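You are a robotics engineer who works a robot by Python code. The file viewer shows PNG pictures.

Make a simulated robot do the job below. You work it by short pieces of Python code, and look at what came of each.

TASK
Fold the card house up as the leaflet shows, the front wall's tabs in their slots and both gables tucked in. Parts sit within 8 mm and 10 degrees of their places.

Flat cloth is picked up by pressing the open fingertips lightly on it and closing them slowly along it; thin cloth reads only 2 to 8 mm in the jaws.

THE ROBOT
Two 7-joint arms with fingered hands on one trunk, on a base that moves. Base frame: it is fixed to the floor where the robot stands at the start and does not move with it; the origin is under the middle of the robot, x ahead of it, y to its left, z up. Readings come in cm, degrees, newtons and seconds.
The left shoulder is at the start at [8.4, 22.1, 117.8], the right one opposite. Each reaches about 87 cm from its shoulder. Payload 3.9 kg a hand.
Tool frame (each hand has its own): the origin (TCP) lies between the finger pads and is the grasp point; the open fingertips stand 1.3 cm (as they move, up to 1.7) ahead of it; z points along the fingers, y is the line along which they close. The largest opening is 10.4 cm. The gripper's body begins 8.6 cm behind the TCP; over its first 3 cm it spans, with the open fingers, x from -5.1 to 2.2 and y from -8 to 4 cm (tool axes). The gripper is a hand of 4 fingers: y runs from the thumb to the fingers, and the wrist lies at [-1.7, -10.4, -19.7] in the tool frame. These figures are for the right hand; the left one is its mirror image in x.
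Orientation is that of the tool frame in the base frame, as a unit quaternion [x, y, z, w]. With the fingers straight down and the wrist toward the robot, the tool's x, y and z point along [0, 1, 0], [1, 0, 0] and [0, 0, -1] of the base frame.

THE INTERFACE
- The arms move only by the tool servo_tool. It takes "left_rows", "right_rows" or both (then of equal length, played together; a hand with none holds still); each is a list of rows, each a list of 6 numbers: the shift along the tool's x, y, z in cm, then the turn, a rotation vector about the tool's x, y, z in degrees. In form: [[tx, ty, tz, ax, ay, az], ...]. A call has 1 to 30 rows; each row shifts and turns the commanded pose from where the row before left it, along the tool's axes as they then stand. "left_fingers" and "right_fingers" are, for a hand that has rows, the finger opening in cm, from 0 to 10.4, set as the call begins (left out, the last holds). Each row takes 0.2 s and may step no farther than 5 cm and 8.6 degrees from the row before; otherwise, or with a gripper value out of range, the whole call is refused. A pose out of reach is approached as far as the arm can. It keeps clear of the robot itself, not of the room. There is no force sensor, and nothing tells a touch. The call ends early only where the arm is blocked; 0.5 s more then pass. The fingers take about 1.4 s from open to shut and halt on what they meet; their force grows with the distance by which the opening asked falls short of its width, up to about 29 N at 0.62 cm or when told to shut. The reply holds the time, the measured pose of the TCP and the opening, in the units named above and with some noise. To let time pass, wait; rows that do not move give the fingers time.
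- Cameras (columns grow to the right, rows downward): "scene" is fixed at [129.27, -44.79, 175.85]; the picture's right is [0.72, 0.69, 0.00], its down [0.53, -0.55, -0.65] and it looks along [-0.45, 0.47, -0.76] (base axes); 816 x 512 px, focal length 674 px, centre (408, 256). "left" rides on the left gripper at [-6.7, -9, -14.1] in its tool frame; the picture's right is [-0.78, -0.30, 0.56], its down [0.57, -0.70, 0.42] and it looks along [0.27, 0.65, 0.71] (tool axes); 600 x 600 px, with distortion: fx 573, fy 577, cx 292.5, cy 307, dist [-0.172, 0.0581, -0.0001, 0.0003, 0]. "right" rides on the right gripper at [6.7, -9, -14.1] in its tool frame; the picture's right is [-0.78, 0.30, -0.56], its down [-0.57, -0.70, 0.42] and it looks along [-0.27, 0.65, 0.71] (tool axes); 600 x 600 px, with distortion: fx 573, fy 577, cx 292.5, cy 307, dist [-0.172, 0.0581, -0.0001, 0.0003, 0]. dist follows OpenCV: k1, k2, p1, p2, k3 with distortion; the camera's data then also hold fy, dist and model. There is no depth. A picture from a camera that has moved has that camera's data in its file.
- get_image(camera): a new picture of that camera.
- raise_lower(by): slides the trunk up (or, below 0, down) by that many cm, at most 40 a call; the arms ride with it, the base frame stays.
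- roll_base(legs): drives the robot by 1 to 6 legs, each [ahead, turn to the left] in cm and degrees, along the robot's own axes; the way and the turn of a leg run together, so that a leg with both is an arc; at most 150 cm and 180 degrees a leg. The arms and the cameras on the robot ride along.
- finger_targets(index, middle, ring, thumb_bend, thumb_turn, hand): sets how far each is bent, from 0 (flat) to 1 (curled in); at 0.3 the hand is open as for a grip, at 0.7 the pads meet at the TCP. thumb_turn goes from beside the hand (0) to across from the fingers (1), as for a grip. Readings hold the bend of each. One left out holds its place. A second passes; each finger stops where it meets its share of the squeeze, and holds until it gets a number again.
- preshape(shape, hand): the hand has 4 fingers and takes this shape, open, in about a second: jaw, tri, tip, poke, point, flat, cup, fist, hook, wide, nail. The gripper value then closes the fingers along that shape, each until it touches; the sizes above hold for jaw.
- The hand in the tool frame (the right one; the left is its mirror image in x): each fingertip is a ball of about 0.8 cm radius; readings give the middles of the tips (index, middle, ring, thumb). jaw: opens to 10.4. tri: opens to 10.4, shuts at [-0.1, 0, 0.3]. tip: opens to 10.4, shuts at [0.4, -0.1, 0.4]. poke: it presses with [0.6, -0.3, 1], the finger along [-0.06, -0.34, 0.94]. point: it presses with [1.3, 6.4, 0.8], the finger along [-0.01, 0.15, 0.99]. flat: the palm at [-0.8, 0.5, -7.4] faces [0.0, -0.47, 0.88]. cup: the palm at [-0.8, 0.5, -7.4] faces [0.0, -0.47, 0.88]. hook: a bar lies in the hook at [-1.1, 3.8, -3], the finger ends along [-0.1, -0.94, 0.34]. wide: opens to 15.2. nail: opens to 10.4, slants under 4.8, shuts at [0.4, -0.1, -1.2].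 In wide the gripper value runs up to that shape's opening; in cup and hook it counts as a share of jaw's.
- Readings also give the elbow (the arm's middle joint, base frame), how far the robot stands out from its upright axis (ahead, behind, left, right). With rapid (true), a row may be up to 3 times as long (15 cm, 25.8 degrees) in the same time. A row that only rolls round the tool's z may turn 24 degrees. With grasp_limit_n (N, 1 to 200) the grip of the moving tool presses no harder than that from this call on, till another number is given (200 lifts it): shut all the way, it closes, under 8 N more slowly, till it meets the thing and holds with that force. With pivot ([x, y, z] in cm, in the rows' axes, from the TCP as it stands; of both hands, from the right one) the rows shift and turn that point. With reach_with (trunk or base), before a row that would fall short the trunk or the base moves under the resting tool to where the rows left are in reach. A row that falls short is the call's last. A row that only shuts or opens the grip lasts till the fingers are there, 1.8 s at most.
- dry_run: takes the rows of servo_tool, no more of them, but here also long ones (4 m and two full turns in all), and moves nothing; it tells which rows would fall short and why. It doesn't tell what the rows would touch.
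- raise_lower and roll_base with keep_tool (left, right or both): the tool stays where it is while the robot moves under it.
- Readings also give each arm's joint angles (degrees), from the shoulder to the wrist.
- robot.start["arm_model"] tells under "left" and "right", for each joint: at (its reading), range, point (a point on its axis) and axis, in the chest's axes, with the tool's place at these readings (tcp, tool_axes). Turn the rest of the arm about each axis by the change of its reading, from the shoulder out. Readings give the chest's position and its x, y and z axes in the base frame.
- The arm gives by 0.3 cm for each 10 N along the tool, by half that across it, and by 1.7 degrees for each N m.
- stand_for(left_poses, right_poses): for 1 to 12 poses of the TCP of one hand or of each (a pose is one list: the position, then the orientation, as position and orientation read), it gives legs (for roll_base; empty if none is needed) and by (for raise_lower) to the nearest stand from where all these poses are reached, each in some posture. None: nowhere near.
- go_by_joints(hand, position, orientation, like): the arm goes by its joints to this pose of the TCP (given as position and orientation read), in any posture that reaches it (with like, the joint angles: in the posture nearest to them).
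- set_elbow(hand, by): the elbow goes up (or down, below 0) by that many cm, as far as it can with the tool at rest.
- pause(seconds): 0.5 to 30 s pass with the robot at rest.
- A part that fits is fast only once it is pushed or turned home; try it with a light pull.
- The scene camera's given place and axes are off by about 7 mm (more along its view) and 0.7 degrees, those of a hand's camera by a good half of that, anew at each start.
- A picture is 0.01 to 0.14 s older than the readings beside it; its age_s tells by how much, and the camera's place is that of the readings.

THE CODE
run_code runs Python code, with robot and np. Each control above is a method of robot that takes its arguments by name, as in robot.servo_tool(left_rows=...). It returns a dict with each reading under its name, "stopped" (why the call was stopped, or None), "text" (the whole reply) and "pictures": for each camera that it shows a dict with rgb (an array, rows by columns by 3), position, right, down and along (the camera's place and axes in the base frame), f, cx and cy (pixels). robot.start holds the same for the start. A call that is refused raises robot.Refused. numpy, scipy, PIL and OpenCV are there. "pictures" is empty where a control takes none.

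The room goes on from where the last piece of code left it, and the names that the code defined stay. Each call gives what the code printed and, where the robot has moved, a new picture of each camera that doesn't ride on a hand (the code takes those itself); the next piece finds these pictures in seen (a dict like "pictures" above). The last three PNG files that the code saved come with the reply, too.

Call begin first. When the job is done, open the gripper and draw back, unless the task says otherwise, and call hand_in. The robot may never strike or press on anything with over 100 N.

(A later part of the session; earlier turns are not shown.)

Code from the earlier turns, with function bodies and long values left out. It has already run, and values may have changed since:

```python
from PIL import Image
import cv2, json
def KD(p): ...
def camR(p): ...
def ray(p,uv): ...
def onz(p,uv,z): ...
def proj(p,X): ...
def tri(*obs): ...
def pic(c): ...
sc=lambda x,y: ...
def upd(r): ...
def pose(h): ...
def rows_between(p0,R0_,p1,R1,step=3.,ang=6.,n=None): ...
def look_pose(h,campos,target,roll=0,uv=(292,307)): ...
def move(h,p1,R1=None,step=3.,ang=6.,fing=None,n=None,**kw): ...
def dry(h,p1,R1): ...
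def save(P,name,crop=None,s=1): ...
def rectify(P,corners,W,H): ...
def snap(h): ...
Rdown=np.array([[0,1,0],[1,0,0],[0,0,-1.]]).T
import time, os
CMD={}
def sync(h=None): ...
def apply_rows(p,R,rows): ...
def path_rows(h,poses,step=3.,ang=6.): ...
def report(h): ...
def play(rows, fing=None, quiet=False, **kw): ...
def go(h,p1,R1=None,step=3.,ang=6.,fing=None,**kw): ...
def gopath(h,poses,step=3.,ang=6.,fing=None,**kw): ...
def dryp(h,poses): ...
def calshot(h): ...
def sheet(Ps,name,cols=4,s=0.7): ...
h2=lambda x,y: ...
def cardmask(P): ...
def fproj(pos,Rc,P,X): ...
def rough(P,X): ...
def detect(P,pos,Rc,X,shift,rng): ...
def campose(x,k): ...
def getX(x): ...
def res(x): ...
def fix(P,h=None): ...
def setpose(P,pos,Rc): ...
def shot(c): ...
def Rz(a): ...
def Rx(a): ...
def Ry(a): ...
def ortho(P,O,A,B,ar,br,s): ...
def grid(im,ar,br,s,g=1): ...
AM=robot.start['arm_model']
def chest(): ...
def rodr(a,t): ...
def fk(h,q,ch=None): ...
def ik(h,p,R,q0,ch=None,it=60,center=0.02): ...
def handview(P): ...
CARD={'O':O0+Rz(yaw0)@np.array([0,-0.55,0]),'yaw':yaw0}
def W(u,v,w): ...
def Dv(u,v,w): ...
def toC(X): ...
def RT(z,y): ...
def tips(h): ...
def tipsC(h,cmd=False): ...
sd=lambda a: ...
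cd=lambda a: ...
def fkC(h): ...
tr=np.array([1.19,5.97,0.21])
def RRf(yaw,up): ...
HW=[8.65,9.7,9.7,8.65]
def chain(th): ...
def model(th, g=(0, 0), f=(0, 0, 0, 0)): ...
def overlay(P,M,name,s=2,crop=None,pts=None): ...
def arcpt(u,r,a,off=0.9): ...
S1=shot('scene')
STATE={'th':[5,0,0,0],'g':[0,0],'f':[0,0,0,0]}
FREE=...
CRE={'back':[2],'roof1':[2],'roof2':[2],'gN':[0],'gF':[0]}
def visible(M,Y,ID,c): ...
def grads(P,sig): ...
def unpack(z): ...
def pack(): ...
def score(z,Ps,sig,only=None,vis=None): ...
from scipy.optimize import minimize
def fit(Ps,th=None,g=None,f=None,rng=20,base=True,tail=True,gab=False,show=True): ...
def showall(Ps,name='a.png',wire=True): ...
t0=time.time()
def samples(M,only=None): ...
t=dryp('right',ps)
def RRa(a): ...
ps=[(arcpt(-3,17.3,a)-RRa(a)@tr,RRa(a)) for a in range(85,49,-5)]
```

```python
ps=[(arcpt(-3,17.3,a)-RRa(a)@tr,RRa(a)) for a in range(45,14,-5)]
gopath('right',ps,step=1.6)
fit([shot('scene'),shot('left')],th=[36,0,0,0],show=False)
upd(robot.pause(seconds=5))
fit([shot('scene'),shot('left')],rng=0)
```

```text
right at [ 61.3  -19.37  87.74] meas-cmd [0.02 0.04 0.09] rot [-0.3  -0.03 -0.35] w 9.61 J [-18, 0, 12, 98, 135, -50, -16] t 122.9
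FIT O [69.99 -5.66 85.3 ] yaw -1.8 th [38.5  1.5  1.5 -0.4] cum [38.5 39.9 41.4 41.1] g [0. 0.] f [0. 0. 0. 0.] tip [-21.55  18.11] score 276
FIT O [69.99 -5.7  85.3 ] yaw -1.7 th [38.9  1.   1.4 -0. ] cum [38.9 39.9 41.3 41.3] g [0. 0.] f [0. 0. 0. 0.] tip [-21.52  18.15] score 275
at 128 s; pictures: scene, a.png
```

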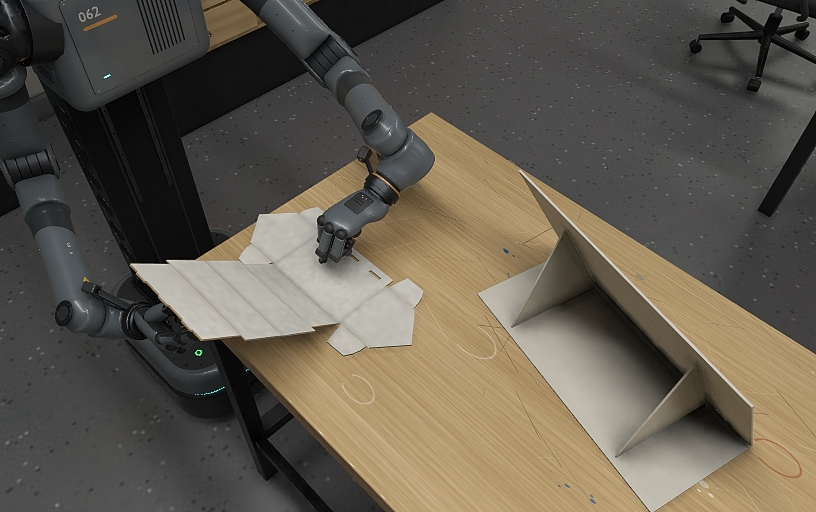

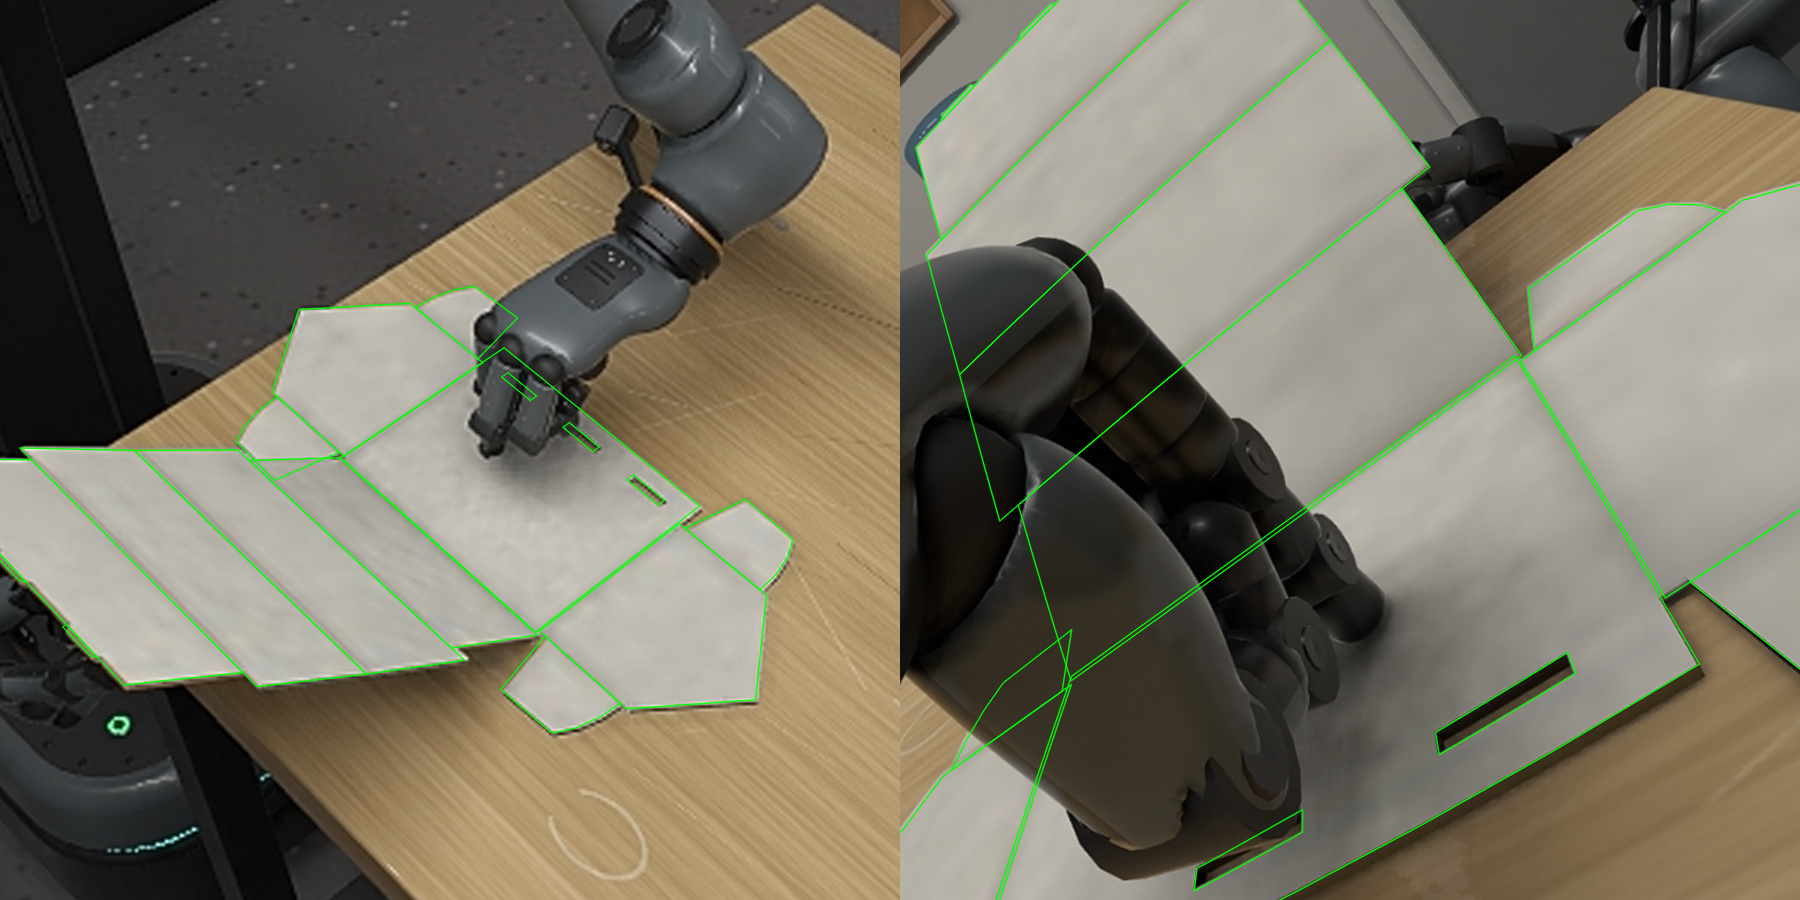

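```python
go('left',CMD['left'][0]+[0,0,1.5],step=.5)
go('left',CMD['left'][0]+[-4,3,8])
upd(robot.preshape(shape='point',hand='left'));upd(robot.pause(seconds=1));tl=tips('left')[0];print(tips('left'))
fit([shot('scene'),shot('left')],rng=0,show=False)
RL=RT((0,0,-1),(cd(20),-sd(20),0))
ps=[(W(-11.5,3.5,9)-RL@tl,RL),(W(-11.5,3.5,1.5)-RL@tl,RL)]
t=dryp('left',ps);print(t)
if t.startswith('every'): gopath('left',ps)
def touch(h,tip,pt,R,press=.3,w0=1.1,wmin=-0.2):
    base=None;out=[]
    for w in np.arange(w0,wmin,-.15):
        go(h,W(pt[0],pt[1],w)-R@tip,R,quiet=True);m=tipsC(h)[0][2];out.append((round(w,2),round(m,2)))
        if m-w>press: break
    print(out,tips(h)[0])
touch('left',tl,(-11.5,3.5),RL)
fit([shot('scene'),shot('left')],rng=0)
```

```text
left at [68.14  1.55 87.18] meas-cmd [ 0.04 -0.08 -0.1 ] rot [0.05 0.24 0.4 ] w 0.0 J [32, 26, -22, 90, 90, -75, -59] t 129.0
left at [64.16  4.53 95.22] meas-cmd [ 0.06 -0.1  -0.06] rot [ 0.04 -0.04  0.23] w 0.0 J [29, 33, -15, 107, 94, -80, -48] t 130.3
[[-1.31  6.35  0.04]
 [ 1.11 -0.69 -5.54]
 [ 3.01 -1.07 -6.19]
 [-1.82  3.03 -2.65]]
FIT O [70.05 -5.66 85.3 ] yaw -1.6 th [38.2  0.7  1.3  0.2] cum [38.2 38.9 40.2 40.4] g [0. 0.] f [0. 0. 0. 0.] tip [-21.81  17.8 ] score 300
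every row is in reach
left fingertips at the last pose, as now bent (base frame): [[58.6, -1.9, 86.8], [52.9, 2.9, 92.4], [53.4, 4.8, 93.0], [55.3, -1.2, 89.4]]
left at [53.22  1.63 86.87] meas-cmd [-0.01 -0.1   0.03] rot [ 0.06 -0.09  0.03] w 9.6 J [16, 32, -54, 135, 5, -88, 47] t 136.7
[(np.float64(1.1), np.float64(1.1)), (np.float64(0.95), np.float64(0.92)), (np.float64(0.8), np.float64(0.85)), (np.float64(0.65), np.float64(0.61)), (np.float64(0.5), np.float64(0.66)), (np.float64(0.35), np.float64(0.66))] [-1.36  6.32 -0.05]
FIT O [70.14 -5.7  85.3 ] yaw -1.7 th [40.  -1.   0.8  0.8] cum [40.  39.  39.8 40.7] g [0. 0.] f [0. 0. 0. 0.] tip [-21.66  17.98] score 274
at 140 s; pictures: scene, a.png
```

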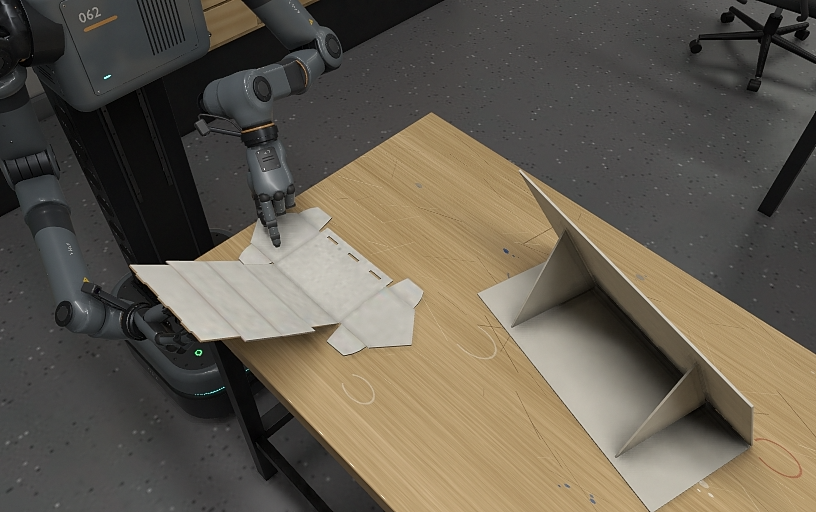

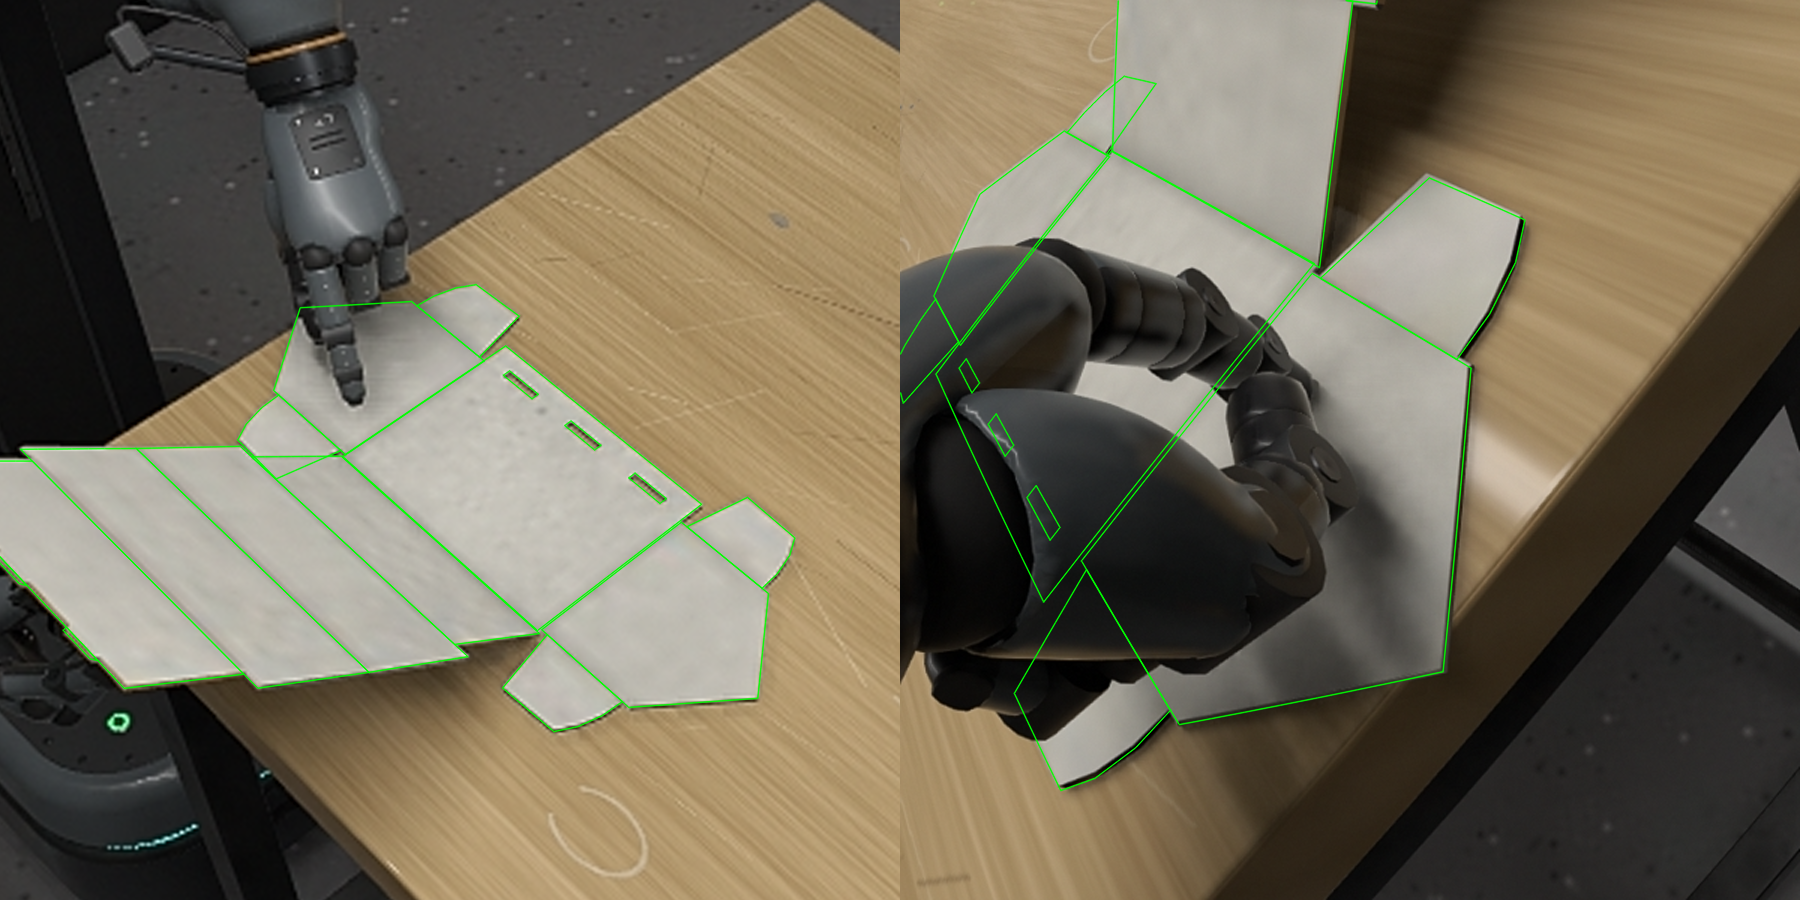

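```python
tr=tips('right')[0];print(tr)
def RRb(a): return RRf(-15,min(30,85-a))
def pushpose(a,r=17.3,u=0): return (arcpt(u,r,a)-RRb(a)@tr,RRb(a))
ps=[(arcpt(-2,17.3,32)-RRf(10,30)@tr,RRf(10,30))]+[pushpose(a) for a in range(45,131,5)]
t=dryp('right',ps);print(t)
if t.startswith('every'):
    gopath('right',ps[:12],step=1.6)
    fit([shot('scene'),shot('left')],th=[88,12,0,0],rng=10)
```

```text
[ 1.31  6.3  -0.01]
every row is in reach
right fingertips at the last pose, as now bent (base frame): [[70.5, 4.7, 98.9], [65.0, -2.4, 101.2], [65.1, -4.1, 100.2], [67.6, 2.6, 101.2]]
right at [ 64.04  -6.73 101.08] meas-cmd [-0.04  0.02 -0.12] rot [-0.04 -0.02 -0.3 ] w 0.0 J [10, 48, -14, 120, 104, -40, 36] t 144.9
FIT O [70.21 -5.81 85.3 ] yaw -1.0 th [90.   8.3 -0.4  2. ] cum [90.  98.3 97.9 99.8] g [0. 0.] f [0. 0. 0. 0.] tip [ 3.19 27.87] score 217
at 145 s; pictures: scene, a.png
```

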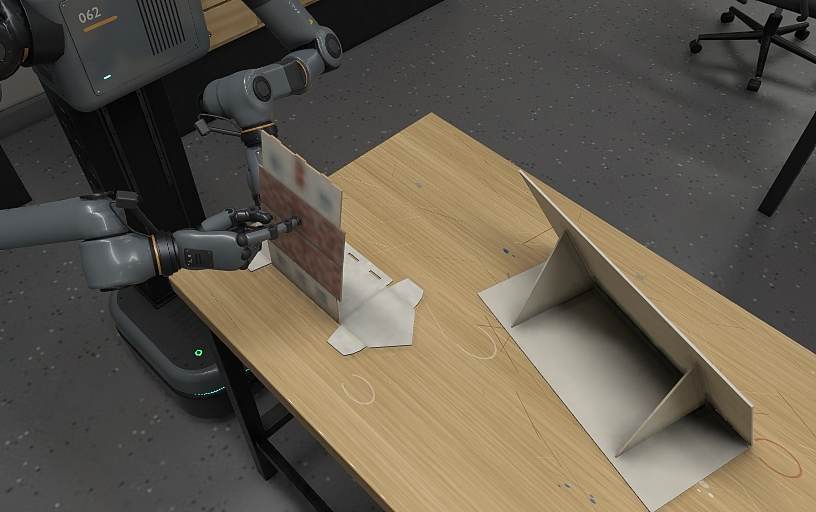

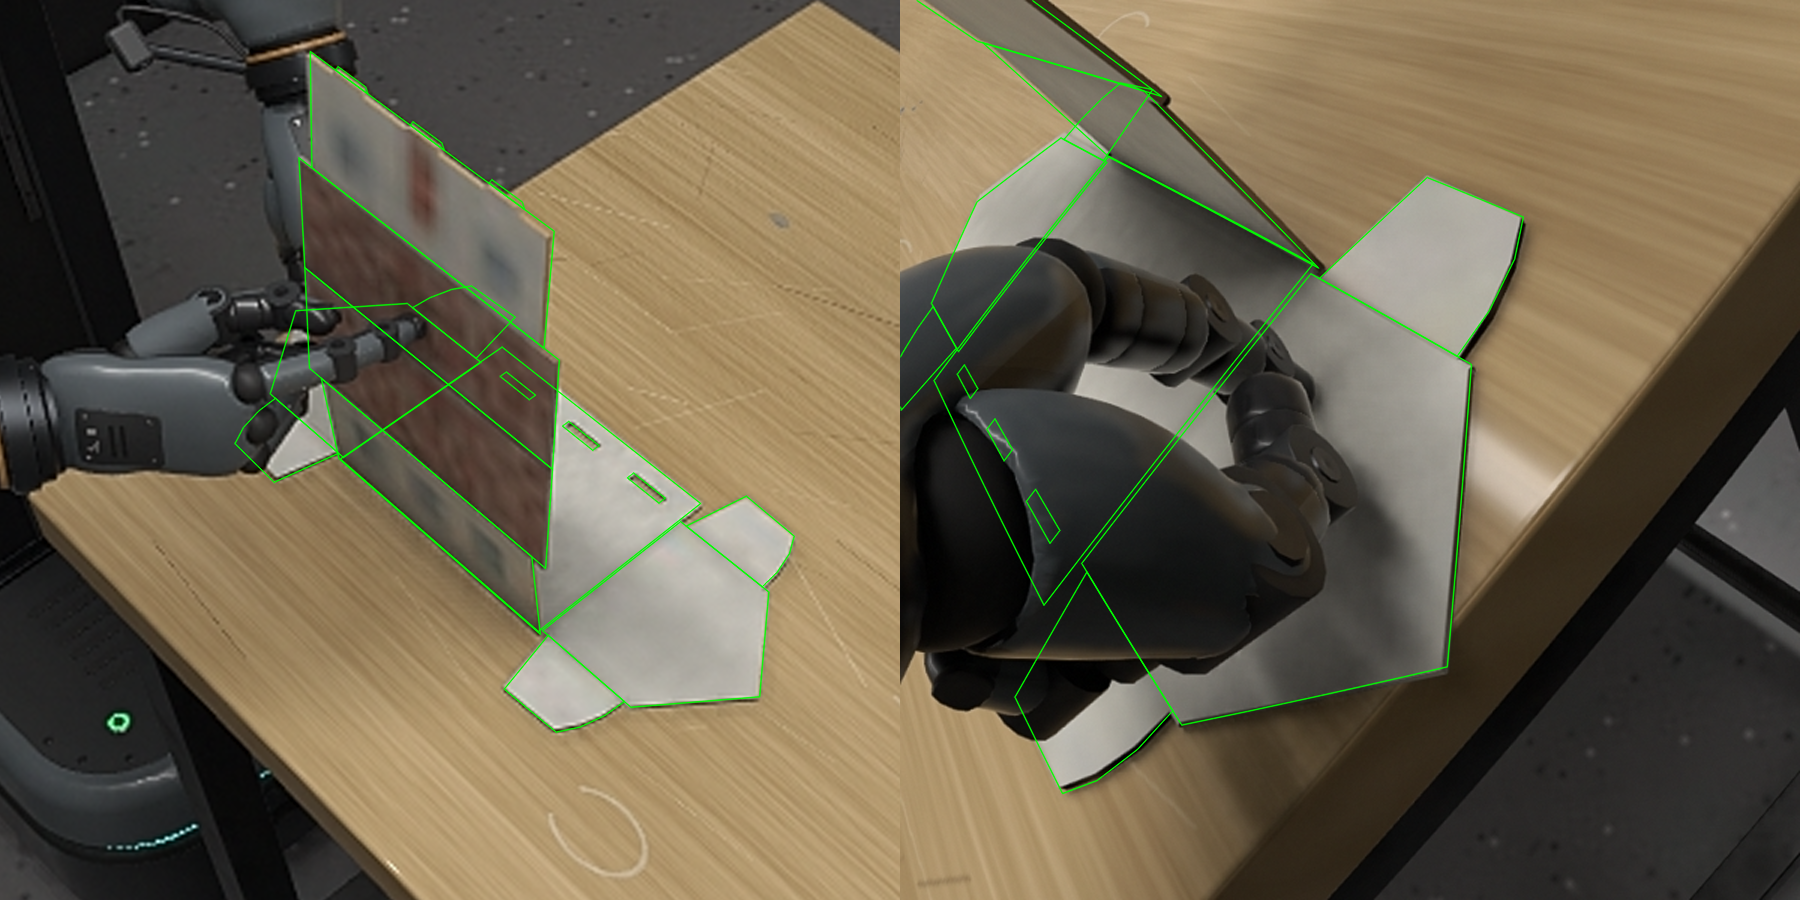

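```python
gopath('right',[pushpose(a,u=-1) for a in (100,105,110,115,120,125,128)],step=1.2)
fit([shot('scene'),shot('left')],th=[122,11,0,0],rng=10)
gopath('right',[pushpose(a,u=-1) for a in range(120,59,-10)],step=1.6)
fit([shot('scene'),shot('left')],th=[88,2,0,0],rng=16,show=False)
showall([shot('scene'),shot('left')],'b.png')
```

```text
right at [63.53  1.98 98.37] meas-cmd [ 0.05  0.22 -0.03] rot [ 0.02  0.05 -0.28] w 9.58 J [30, 49, -38, 127, 54, -50, 69] t 148.0
FIT O [70.19 -5.7  85.3 ] yaw -1.1 th [120.3  11.8  -0.   -0.9] cum [120.3 132.1 132.1 131.2] g [0. 0.] f [0. 0. 0. 0.] tip [17.69 21.74] score 206
right at [ 62.73 -15.99  98.53] meas-cmd [-0.02  0.09  0.  ] rot [-0.11  0.13 -0.2 ] w 0.02 J [0, 30, 3, 98, 138, -61, 14] t 151.3
FIT O [70.2  -5.69 85.3 ] yaw -1.0 th [75.8  3.9 -0.7 -0.9] cum [75.8 79.7 79.  78.1] g [0. 0.] f [0. 0. 0. 0.] tip [-5.79 27.5 ] score 254
at 151 s; pictures: scene, a.png, b.png
```

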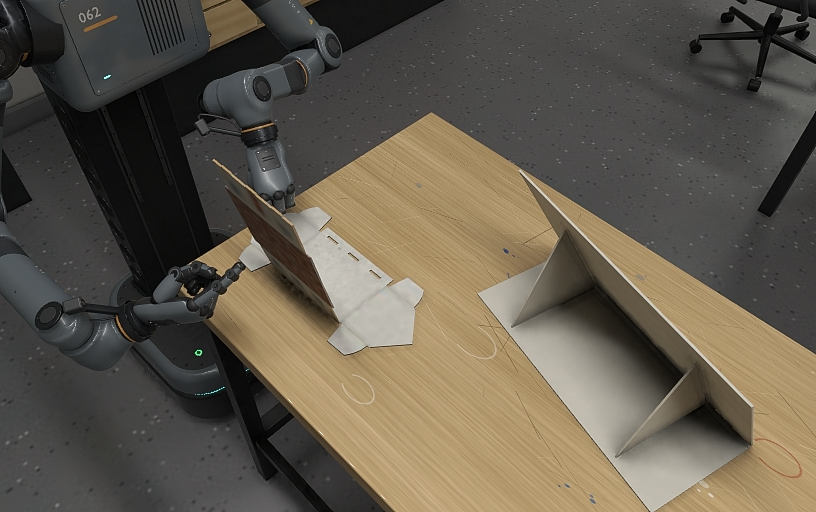

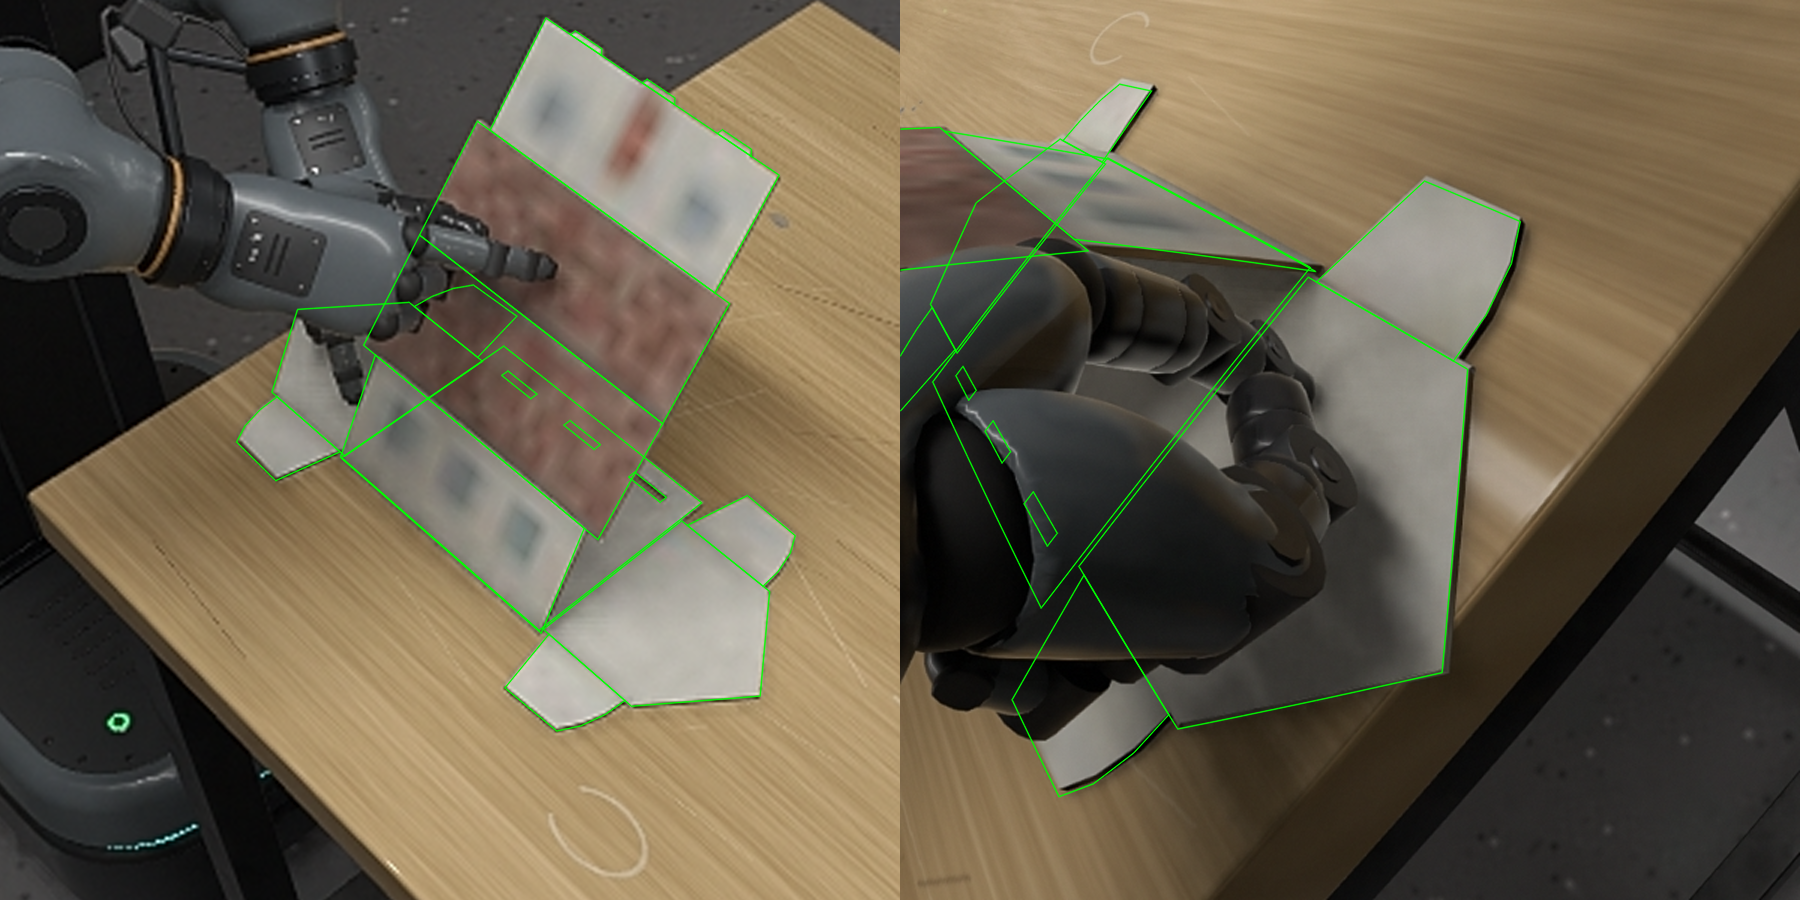

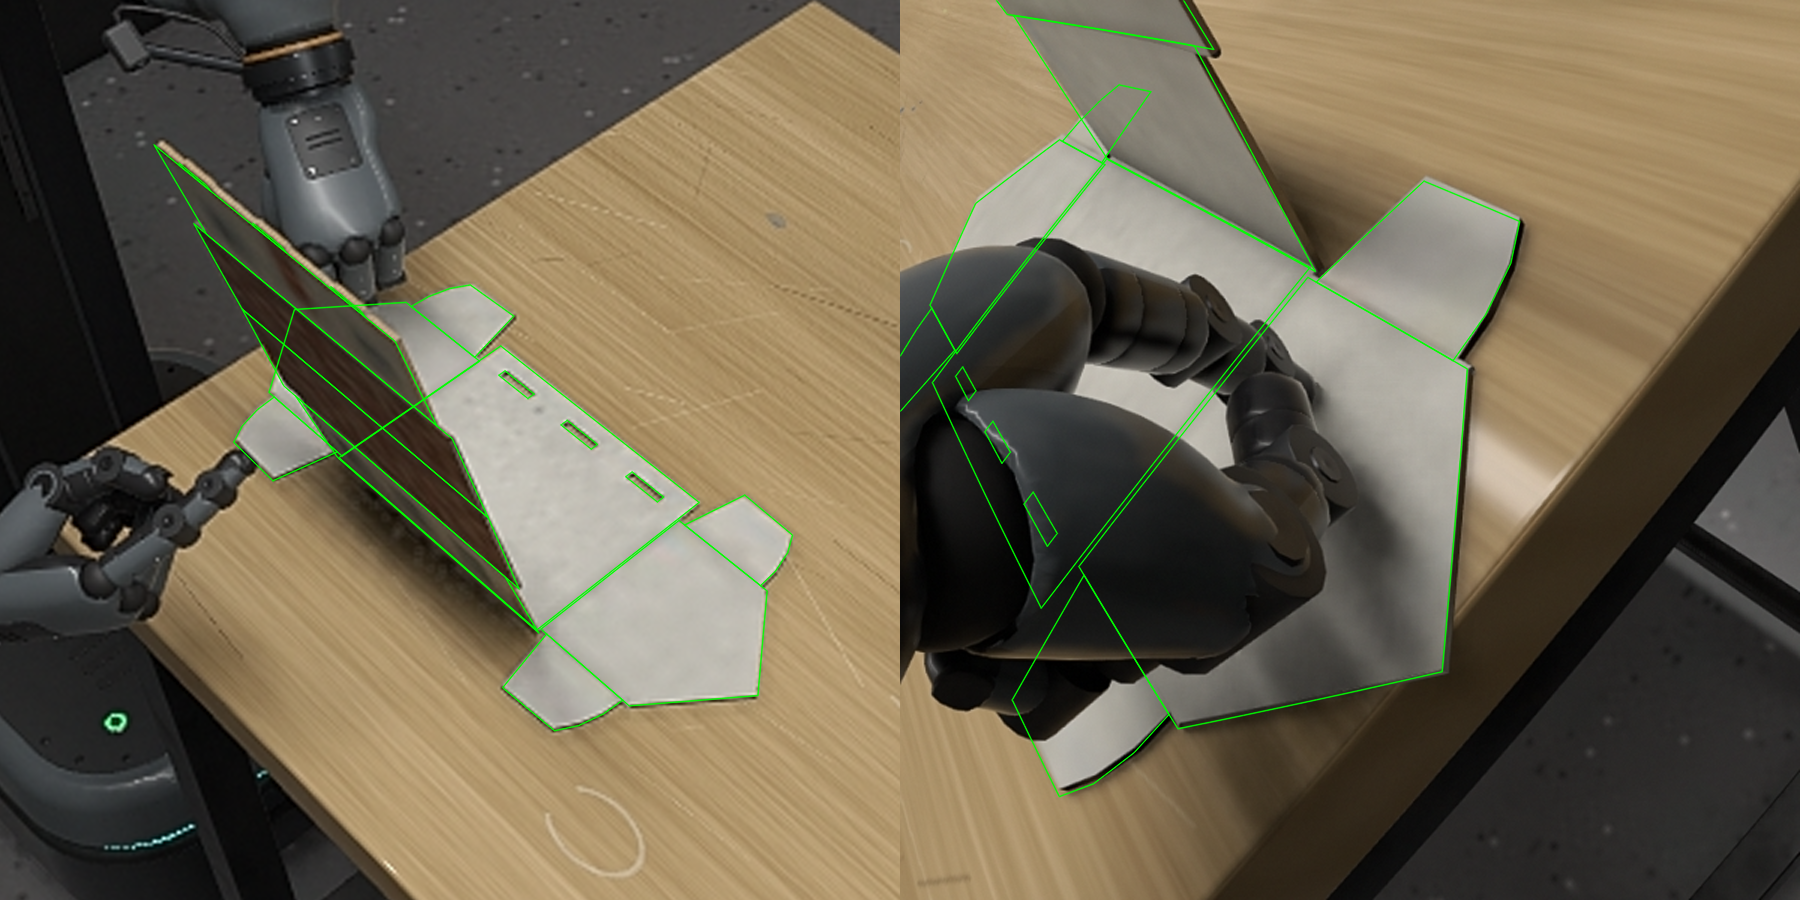

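```python
ps=[pushpose(a,u=-1) for a in list(range(70,141,5))+[143]]
t=dryp('right',ps);print(t)
if t.startswith('every'):
    gopath('right',ps,step=1.6)
    fit([shot('scene'),shot('left')],th=[135,11,0,0],rng=10)
    gopath('right',[pushpose(a,u=-1) for a in range(135,69,-10)],step=1.6)
    fit([shot('scene'),shot('left')],th=[90,2,0,0],rng=16,show=False)
    showall([shot('scene'),shot('left')],'b.png')
```

```text
every row is in reach
right fingertips at the last pose, as now bent (base frame): [[69.5, 7.6, 96.2], [63.9, 1.0, 99.7], [64.0, -0.9, 99.1], [66.5, 5.9, 98.8]]
right at [63.58  5.02 95.65] meas-cmd [-0.01  0.01  0.04] rot [-0.14 -0.18 -0.16] w 9.61 J [41, 45, -51, 124, 41, -60, 75] t 155.1
FIT O [70.21 -5.7  85.3 ] yaw -1.0 th [132.6  19.2  -6.    2.1] cum [132.6 151.8 145.8 147.9] g [0. 0.] f [0. 0. 0. 0.] tip [22.83 16.11] score 199
right at [ 63.01 -12.36 100.31] meas-cmd [ 0.06 -0.04 -0.06] rot [-0.27  0.22 -0.42] w 0.0 J [2, 40, -3, 109, 130, -50, 19] t 158.3
FIT O [70.22 -5.69 85.3 ] yaw -0.9 th [92.7  4.3  1.3  0.8] cum [92.7 97.  98.3 99.1] g [0. 0.] f [0. 0. 0. 0.] tip [ 3.33 27.89] score 226
at 158 s; pictures: scene, a.png, b.png
```

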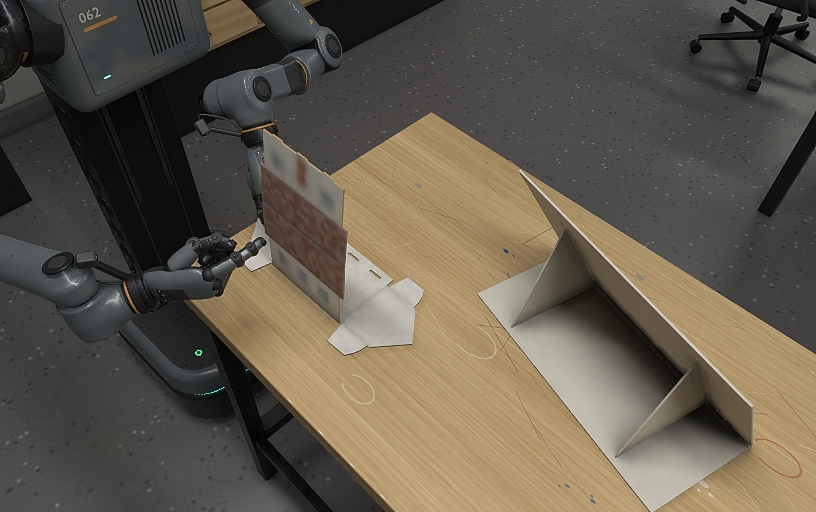

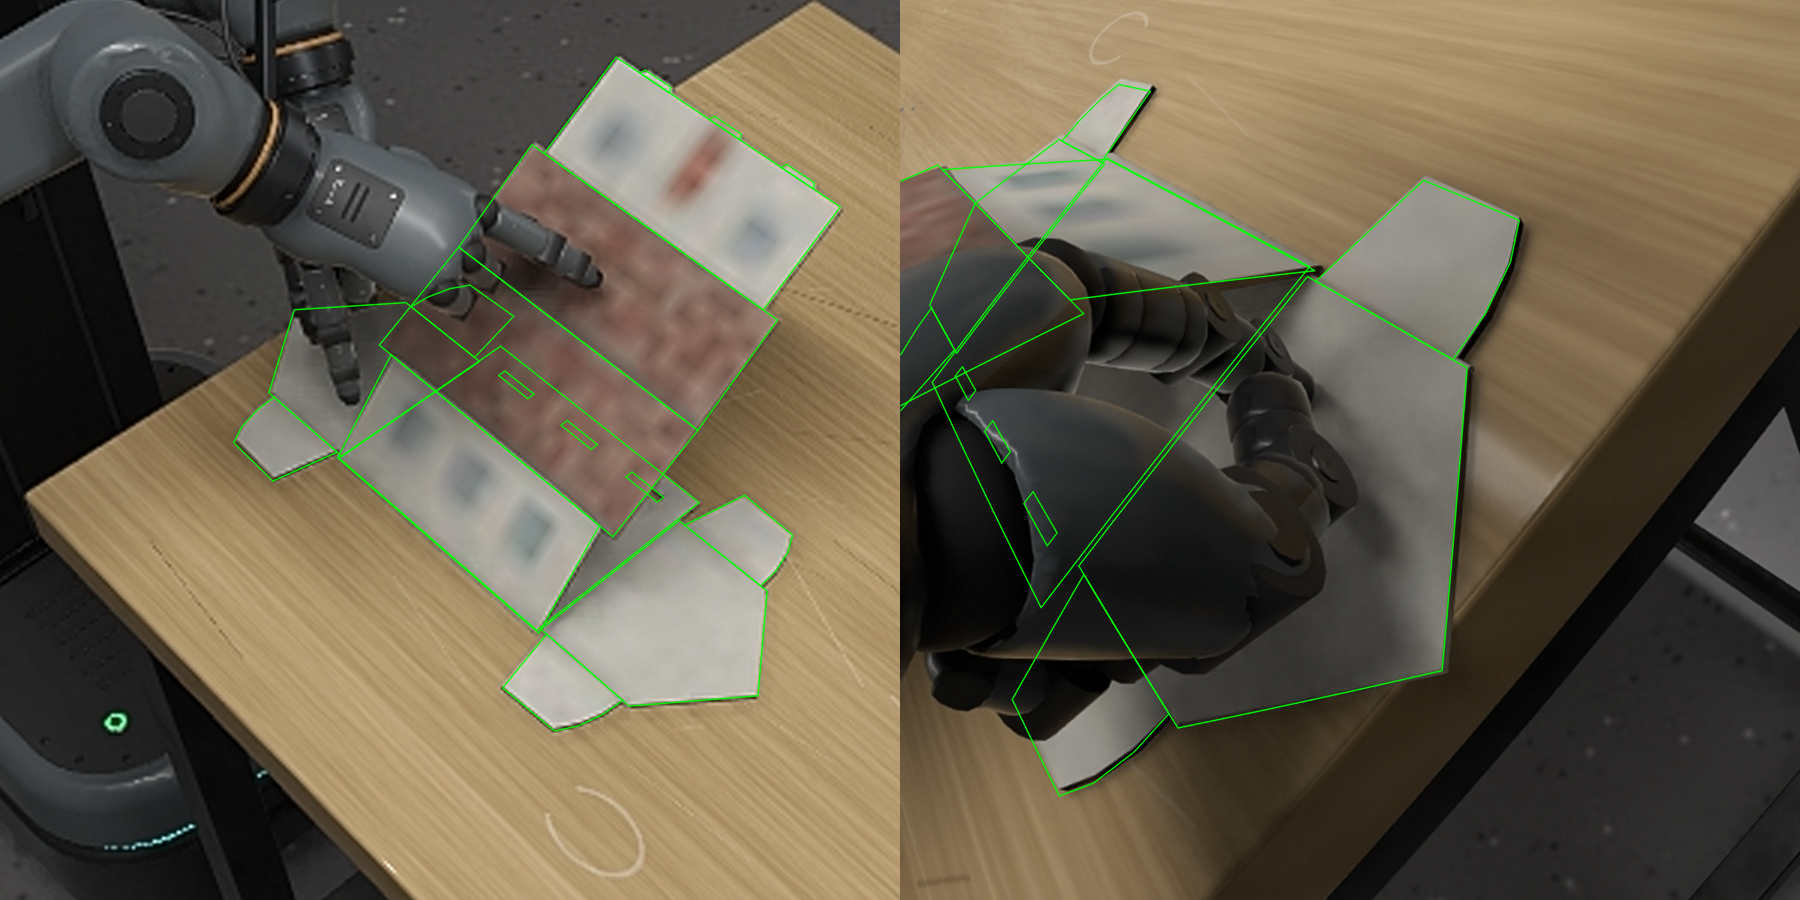

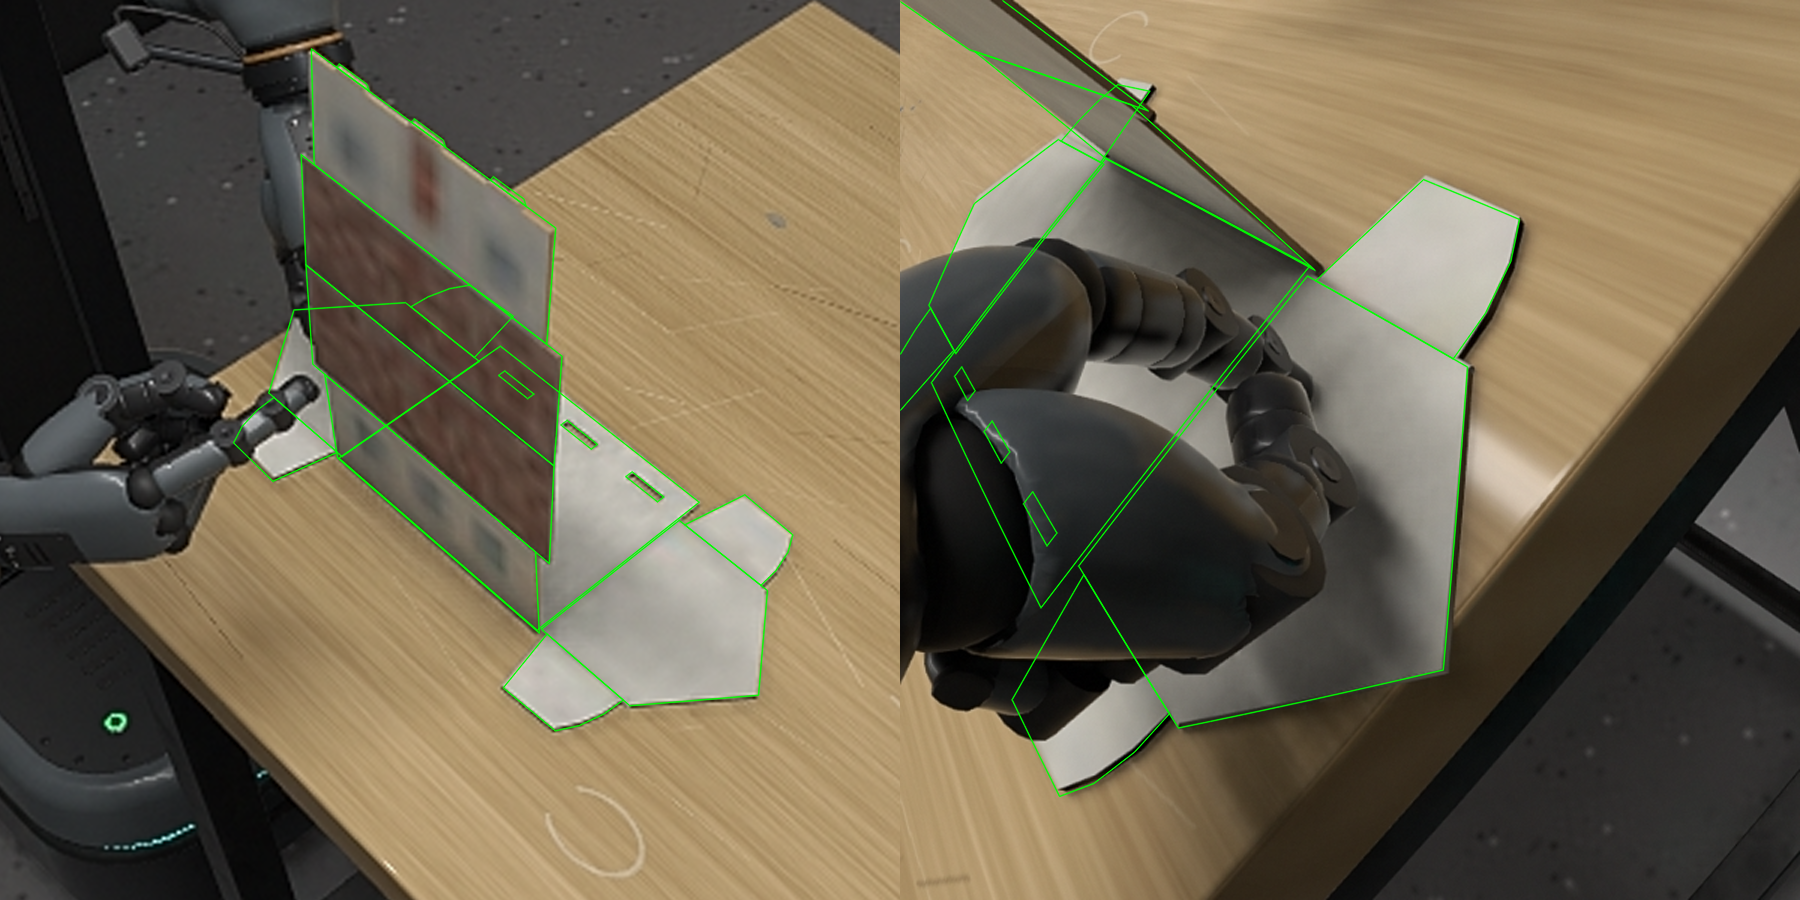

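```python
def pinchpose(th,k,s,beta,uin=2.0):
    Pn,D=chain(th);d=D[k];n=np.array([d[1],-d[0]]);c=Pn[k]+s*d
    R=RT((cd(beta),*(sd(beta)*d)),(0,*n));return W(-HW[k]+uin,*c)-R@np.array([0,0,.3]),R
def chest_at(x,y,hd,z): return np.array([x,y,z]),Rz(hd)
def best_ik(h,p,R,ch,seeds):
    out=[]
    for q0 in seeds:
        q,e=ik(h,p,R,q0,ch,it=40)
        if e<.1: out.append((margin(h,q),q))
    out.sort(key=lambda t:-t[0]);return out
def margin(h,q):
    rg=np.array(AM[h]['range']);return min((q-rg[:,0]).min(),(rg[:,1]-q).min())
SEED=[[20,20,-20,100,90,-60,-60],[20,20,-20,100,-90,60,60],[40,30,-40,100,0,-60,60],[30,30,-20,100,0,60,0],[30,30,-20,100,90,60,0],[30,30,-20,100,-90,-60,0],[30,30,-20,100,140,-60,-140]]
tasks={'r1':[pinchpose((90,t,0,0),1,4.8,-15) for t in (5,30,60,95)],'r2':[pinchpose((85,40,t,0),2,4.8,0) for t in (5,35,65,95,125)],'fw':[pinchpose((85,42,70,t),3,4.4,25) for t in (5,35,65,95)]}
t0=time.time()
for base in [(12,0,0,117),(18,-20,0,117),(18,-20,0,107),(20,-30,15,117)]:
    ch=chest_at(*base);print('BASE',base)
    for k,ps in tasks.items():
        best=None
        for m,q in best_ik('left',*ps[0],ch,SEED):
            ms=[m];qs=[q]
            for p,R in ps[1:]:
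                q,e=ik('left',p,R,q,ch,it=30);ms.append(margin('left',q) if e<.1 else -99);qs.append(q)
            if best is None or min(ms)>best[0]: best=(min(ms),qs[0].round(),qs[-1].round())
        print(' ',k,best)
print(time.time()-t0)
```

```text
BASE (12, 0, 0, 117)
  r1 (np.float64(6.599339053652443), array([ 125.,   -4., -118.,   87., -102.,   98.,   52.]), array([  95.,   42., -105.,  125., -157.,   67.,  117.]))
  r2 (np.float64(6.518168696905747), array([ 123.,   19., -119.,  127.,   65.,  -97.,  -74.]), array([ 37.,  54., -80., 124., -43., -44.,  -8.]))
  fw (np.float64(14.600755457227052), array([  76.,   52.,  -79.,  124., -144.,   86.,  126.]), array([   2.,   44.,  -31.,  116., -105.,    7.,   86.]))
BASE (18, -20, 0, 117)
  r1 (-99, array([-23.,   4., -46., 125., -82., -76., 154.]), array([-38., -14., -20., 144.,   6., -66., 155.]))
  r2 (-99, array([-33.,  -8., -40., 139., -69., -62., 166.]), array([-33., -23.,   5., 144.,  52., -82., 172.]))
  fw (np.float64(4.2868272545674415), array([ -48.,  128.,   34.,  140., -143.,   50.,  132.]), array([-31.,  37.,   2., 119., -55.,  38.,  30.]))
BASE (18, -20, 0, 107)
  r1 (-99, array([-13.,  -4., -48., 134., -81., -84., 134.]), array([-28., -23., -25., 144.,  -7., -89., 154.]))
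  r2 None
  fw (np.float64(2.20970539241722), array([ -27.,  100.,   35.,  142., -119.,   62.,   95.]), array([-27.,  35.,  16., 128., -70.,  45.,  57.]))
BASE (20, -30, 15, 117)
  r1 (np.float64(1.7435246452171214), array([-25.,   4., -41., 128., -72., -58., 145.]), array([-21.,  -7.,  -6., 142.,  24., -78., 150.]))
  r2 (-99, array([-25.,  -9., -32., 139., -47., -57., 148.]), array([  -6.,  -23.,   23.,  139.,   53., -101.,  172.]))
  fw (np.float64(14.054006560704778), array([   0.,   77.,   -9.,  130., -134.,   54.,   68.]), array([-13.,  48.,  -7., 105., -45.,  47.,  27.]))
4.8443522453308105
at 158 s; pictures: none, as the robot has not moved
```

```python
def evalpath(h,ps,ch):
    best=(-99,None,None)
    for m,q in best_ik(h,*ps[0],ch,SEED):
        ms=[m];qs=[q]
        for p,R in ps[1:]:
            q,e=ik(h,p,R,q,ch,it=25);ms.append(margin(h,q) if e<.1 else -99);qs.append(q)
            if ms[-1]<0:break
        if min(ms)>best[0]: best=(round(min(ms)),qs[0].round().astype(int).tolist(),qs[-1].round().astype(int).tolist())
    return best
RH=RT((0,0,-1),(sd(30),cd(30),0));holdp=[(W(11.5,3.5,.6)-RH@tr,RH)]
t0=time.time()
for base in [(8,-15,15,117),(12,-30,30,117),(20,-40,40,117),(20,-40,40,127),(30,-50,50,117),(45,-58,70,117),(45,-58,70,130),(66,-58,88,120)]:
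    ch=chest_at(*base);print('BASE',base,'hold',evalpath('right',holdp,ch)[:2])
    for k,ps in tasks.items(): print('   ',k,evalpath('left',ps,ch))
print(time.time()-t0)
```

```text
BASE (8, -15, 15, 117) hold (62, [75, 48, -85, 76, 93, -36, -3])
    r1 (4, [8, -9, -50, 94, -71, -79, 155], [-8, -19, -27, 119, -4, -67, 165])
    r2 (18, [116, 30, -111, 112, -134, 86, 75], [29, 54, -48, 110, -123, 9, 74])
    fw (23, [71, 58, -74, 113, -141, 63, 102], [15, 42, -36, 98, -49, 23, 32])
BASE (12, -30, 30, 117) hold (59, [48, 44, -48, 85, 55, -55, 15])
    r1 (16, [76, 36, -105, 116, -2, -99, -153], [61, 63, -91, 117, 9, -22, -104])
    r2 (17, [71, 52, -94, 124, 0, -82, -128], [42, 62, -71, 114, 32, 6, -78])
    fw (34, [66, 60, -70, 104, -130, 46, 76], [29, 44, -44, 82, -33, 42, 22])
BASE (20, -40, 40, 117) hold (49, [39, 41, -41, 95, 39, -64, 29])
    r1 (20, [-6, 0, -41, 115, -49, -48, 128], [7, -2, -10, 117, 36, -82, 147])
    r2 (16, [63, 63, -89, 128, -6, -65, -134], [68, 69, -102, 110, 40, 29, -78])
    fw (44, [61, 65, -67, 100, -114, 37, 51], [36, 46, -49, 73, -26, 57, 18])
BASE (20, -40, 40, 127) hold (60, [37, 38, -51, 84, 34, -50, 32])
    r1 (18, [-15, -5, -34, 101, -67, -29, 143], [2, 0, -12, 105, 40, -69, 138])
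    r2 (28, [48, 55, -87, 115, -22, -61, -132], [49, 57, -91, 93, 25, 32, -75])
    fw (40, [49, 56, -64, 92, -124, 31, 48], [33, 35, -50, 55, -28, 64, 7])
BASE (30, -50, 50, 117) hold (44, [39, 40, -47, 100, 29, -70, 48])
    r1 (18, [-6, 12, -34, 124, -25, -43, 116], [13, 10, -4, 111, 56, -86, 140])
    r2 (18, [58, 75, -84, 126, -11, -42, -136], [68, 68, -102, 94, 19, 48, -60])
    fw (38, [52, 65, -59, 92, -90, 35, 13], [45, 43, -54, 55, -23, 77, 14])
BASE (45, -58, 70, 117) hold (31, [28, 41, -42, 112, 16, -84, 65])
    r1 (24, [9, 39, -20, 115, -140, 30, -94], [36, 40, -35, 72, -75, 70, -73])
    r2 (38, [58, 71, -65, 106, -119, 14, -32], [55, 46, -72, 60, -18, 77, -38])
    fw (-99, None, None)
BASE (45, -58, 70, 130) hold (47, [20, 32, -45, 95, 3, -68, 65])
    r1 (37, [7, 36, -32, 96, -127, 8, -115], [34, 31, -42, 53, -71, 64, -92])
    r2 (27, [38, 57, -69, 94, -49, -6, -122], [53, 27, -88, 29, -7, 87, -55])
    fw (-99, None, None)
BASE (66, -58, 88, 120) hold (21, [3, 0, -31, 112, -30, -94, 54])
    r1 (20, [1, 37, -19, 124, 64, -36, 58], [39, 38, -31, 80, 105, -85, 108])
    r2 (11, [67, 76, -80, 116, 126, -6, 81], [57, 34, -46, 48, 138, -104, 155])
    fw (-99, None, None)
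9.490125894546509
at 158 s; pictures: none, as the robot has not moved
```

```python
SF=shot('scene')
for uv in [(165,145),(440,5),(32,203),(0,215),(0,145),(0,500),(0,350)]: print(uv,onz(SF,uv,0))
go('left',CMD['left'][0]+[0,0,1.5],step=.5)
gopath('left',[(CMD['left'][0]+[-2,4,10],None),([54,22,110],Rdown)])
gopath('right',[(CMD['right'][0]+[-4,-12,6],None),([56,-28,112],Rdown)])
p,R=look_pose('right',np.array([52,-25,130.]),[10,-75,0],0,(200,200))
for roll in (-90,-45,0,45,90,135,180):
    p,R=look_pose('right',np.array([52,-30,130.]),[15,-80,0],roll,(200,200));print(roll,p,R[:,2],dryp('right',[(p,R)])[:80])
```

```text
(165, 145) [-78.34  40.42   0.  ]
(440, 5) [-70.93 194.77   0.  ]
(32, 203) [-85.44 -10.77   0.  ]
(0, 215) [-87.9  -21.43   0.  ]
(0, 145) [-124.01   -4.12    0.  ]
(0, 500) [  9.69 -68.22   0.  ]
(0, 350) [-34.02 -47.26   0.  ]
left at [53.27  1.56 87.23] meas-cmd [ 0.04 -0.17  0.04] rot [-0.09 -0.06  0.03] w 0.0 J [16, 32, -54, 136, 5, -89, 47] t 159.3
left at [51.55  6.94 98.28] meas-cmd [ -2.45 -15.06 -11.72] rot [ -0.49   0.16 -19.63] w 0.0 J [6, -7, -35, 144, -13, -115, 7] t 160.8
right at [ 56.   -27.85 111.85] meas-cmd [ 0.    0.15 -0.15] rot [-0.24 -0.24 -0.16] w 0.0 J [-24, 97, 48, 143, 84, -75, 54] t 165.7
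-90 [ 40.99 -33.78 116.24] [-0.39  0.41 -0.83] right hand would fall short: row 7, 8 (row 7: joint 1, 6 at its end (1 is at the
-45 [ 43.94 -29.83 113.88] [ 0.14  0.31 -0.94] right hand would fall short: row 2, 3, 4, 8 (row 2: joint 1, 4 at its end (1 is 
0 [ 49.12 -29.35 112.22] [ 0.47 -0.11 -0.87] right hand would fall short: row 1, 2, 3, 4, 5, 6, 7, 8 (row 1: joint 1, 4 at it
45 [ 53.5  -32.61 112.23] [ 0.43 -0.61 -0.67] every row is in reach
right fingertips at the last pose, as now bent (base frame
90 [ 54.51 -37.7  113.91] [ 0.02 -0.9  -0.44] every row is in reach
right fingertips at the last pose, as now bent (base frame
135 [ 51.56 -41.65 116.26] [-0.5  -0.8  -0.33] every row is in reach
right fingertips at the last pose, as now bent (base frame
180 [ 46.39 -42.14 117.92] [-0.84 -0.38 -0.4 ] every row is in reach
right fingertips at the last pose, as now bent (base frame
at 166 s; pictures: scene
```

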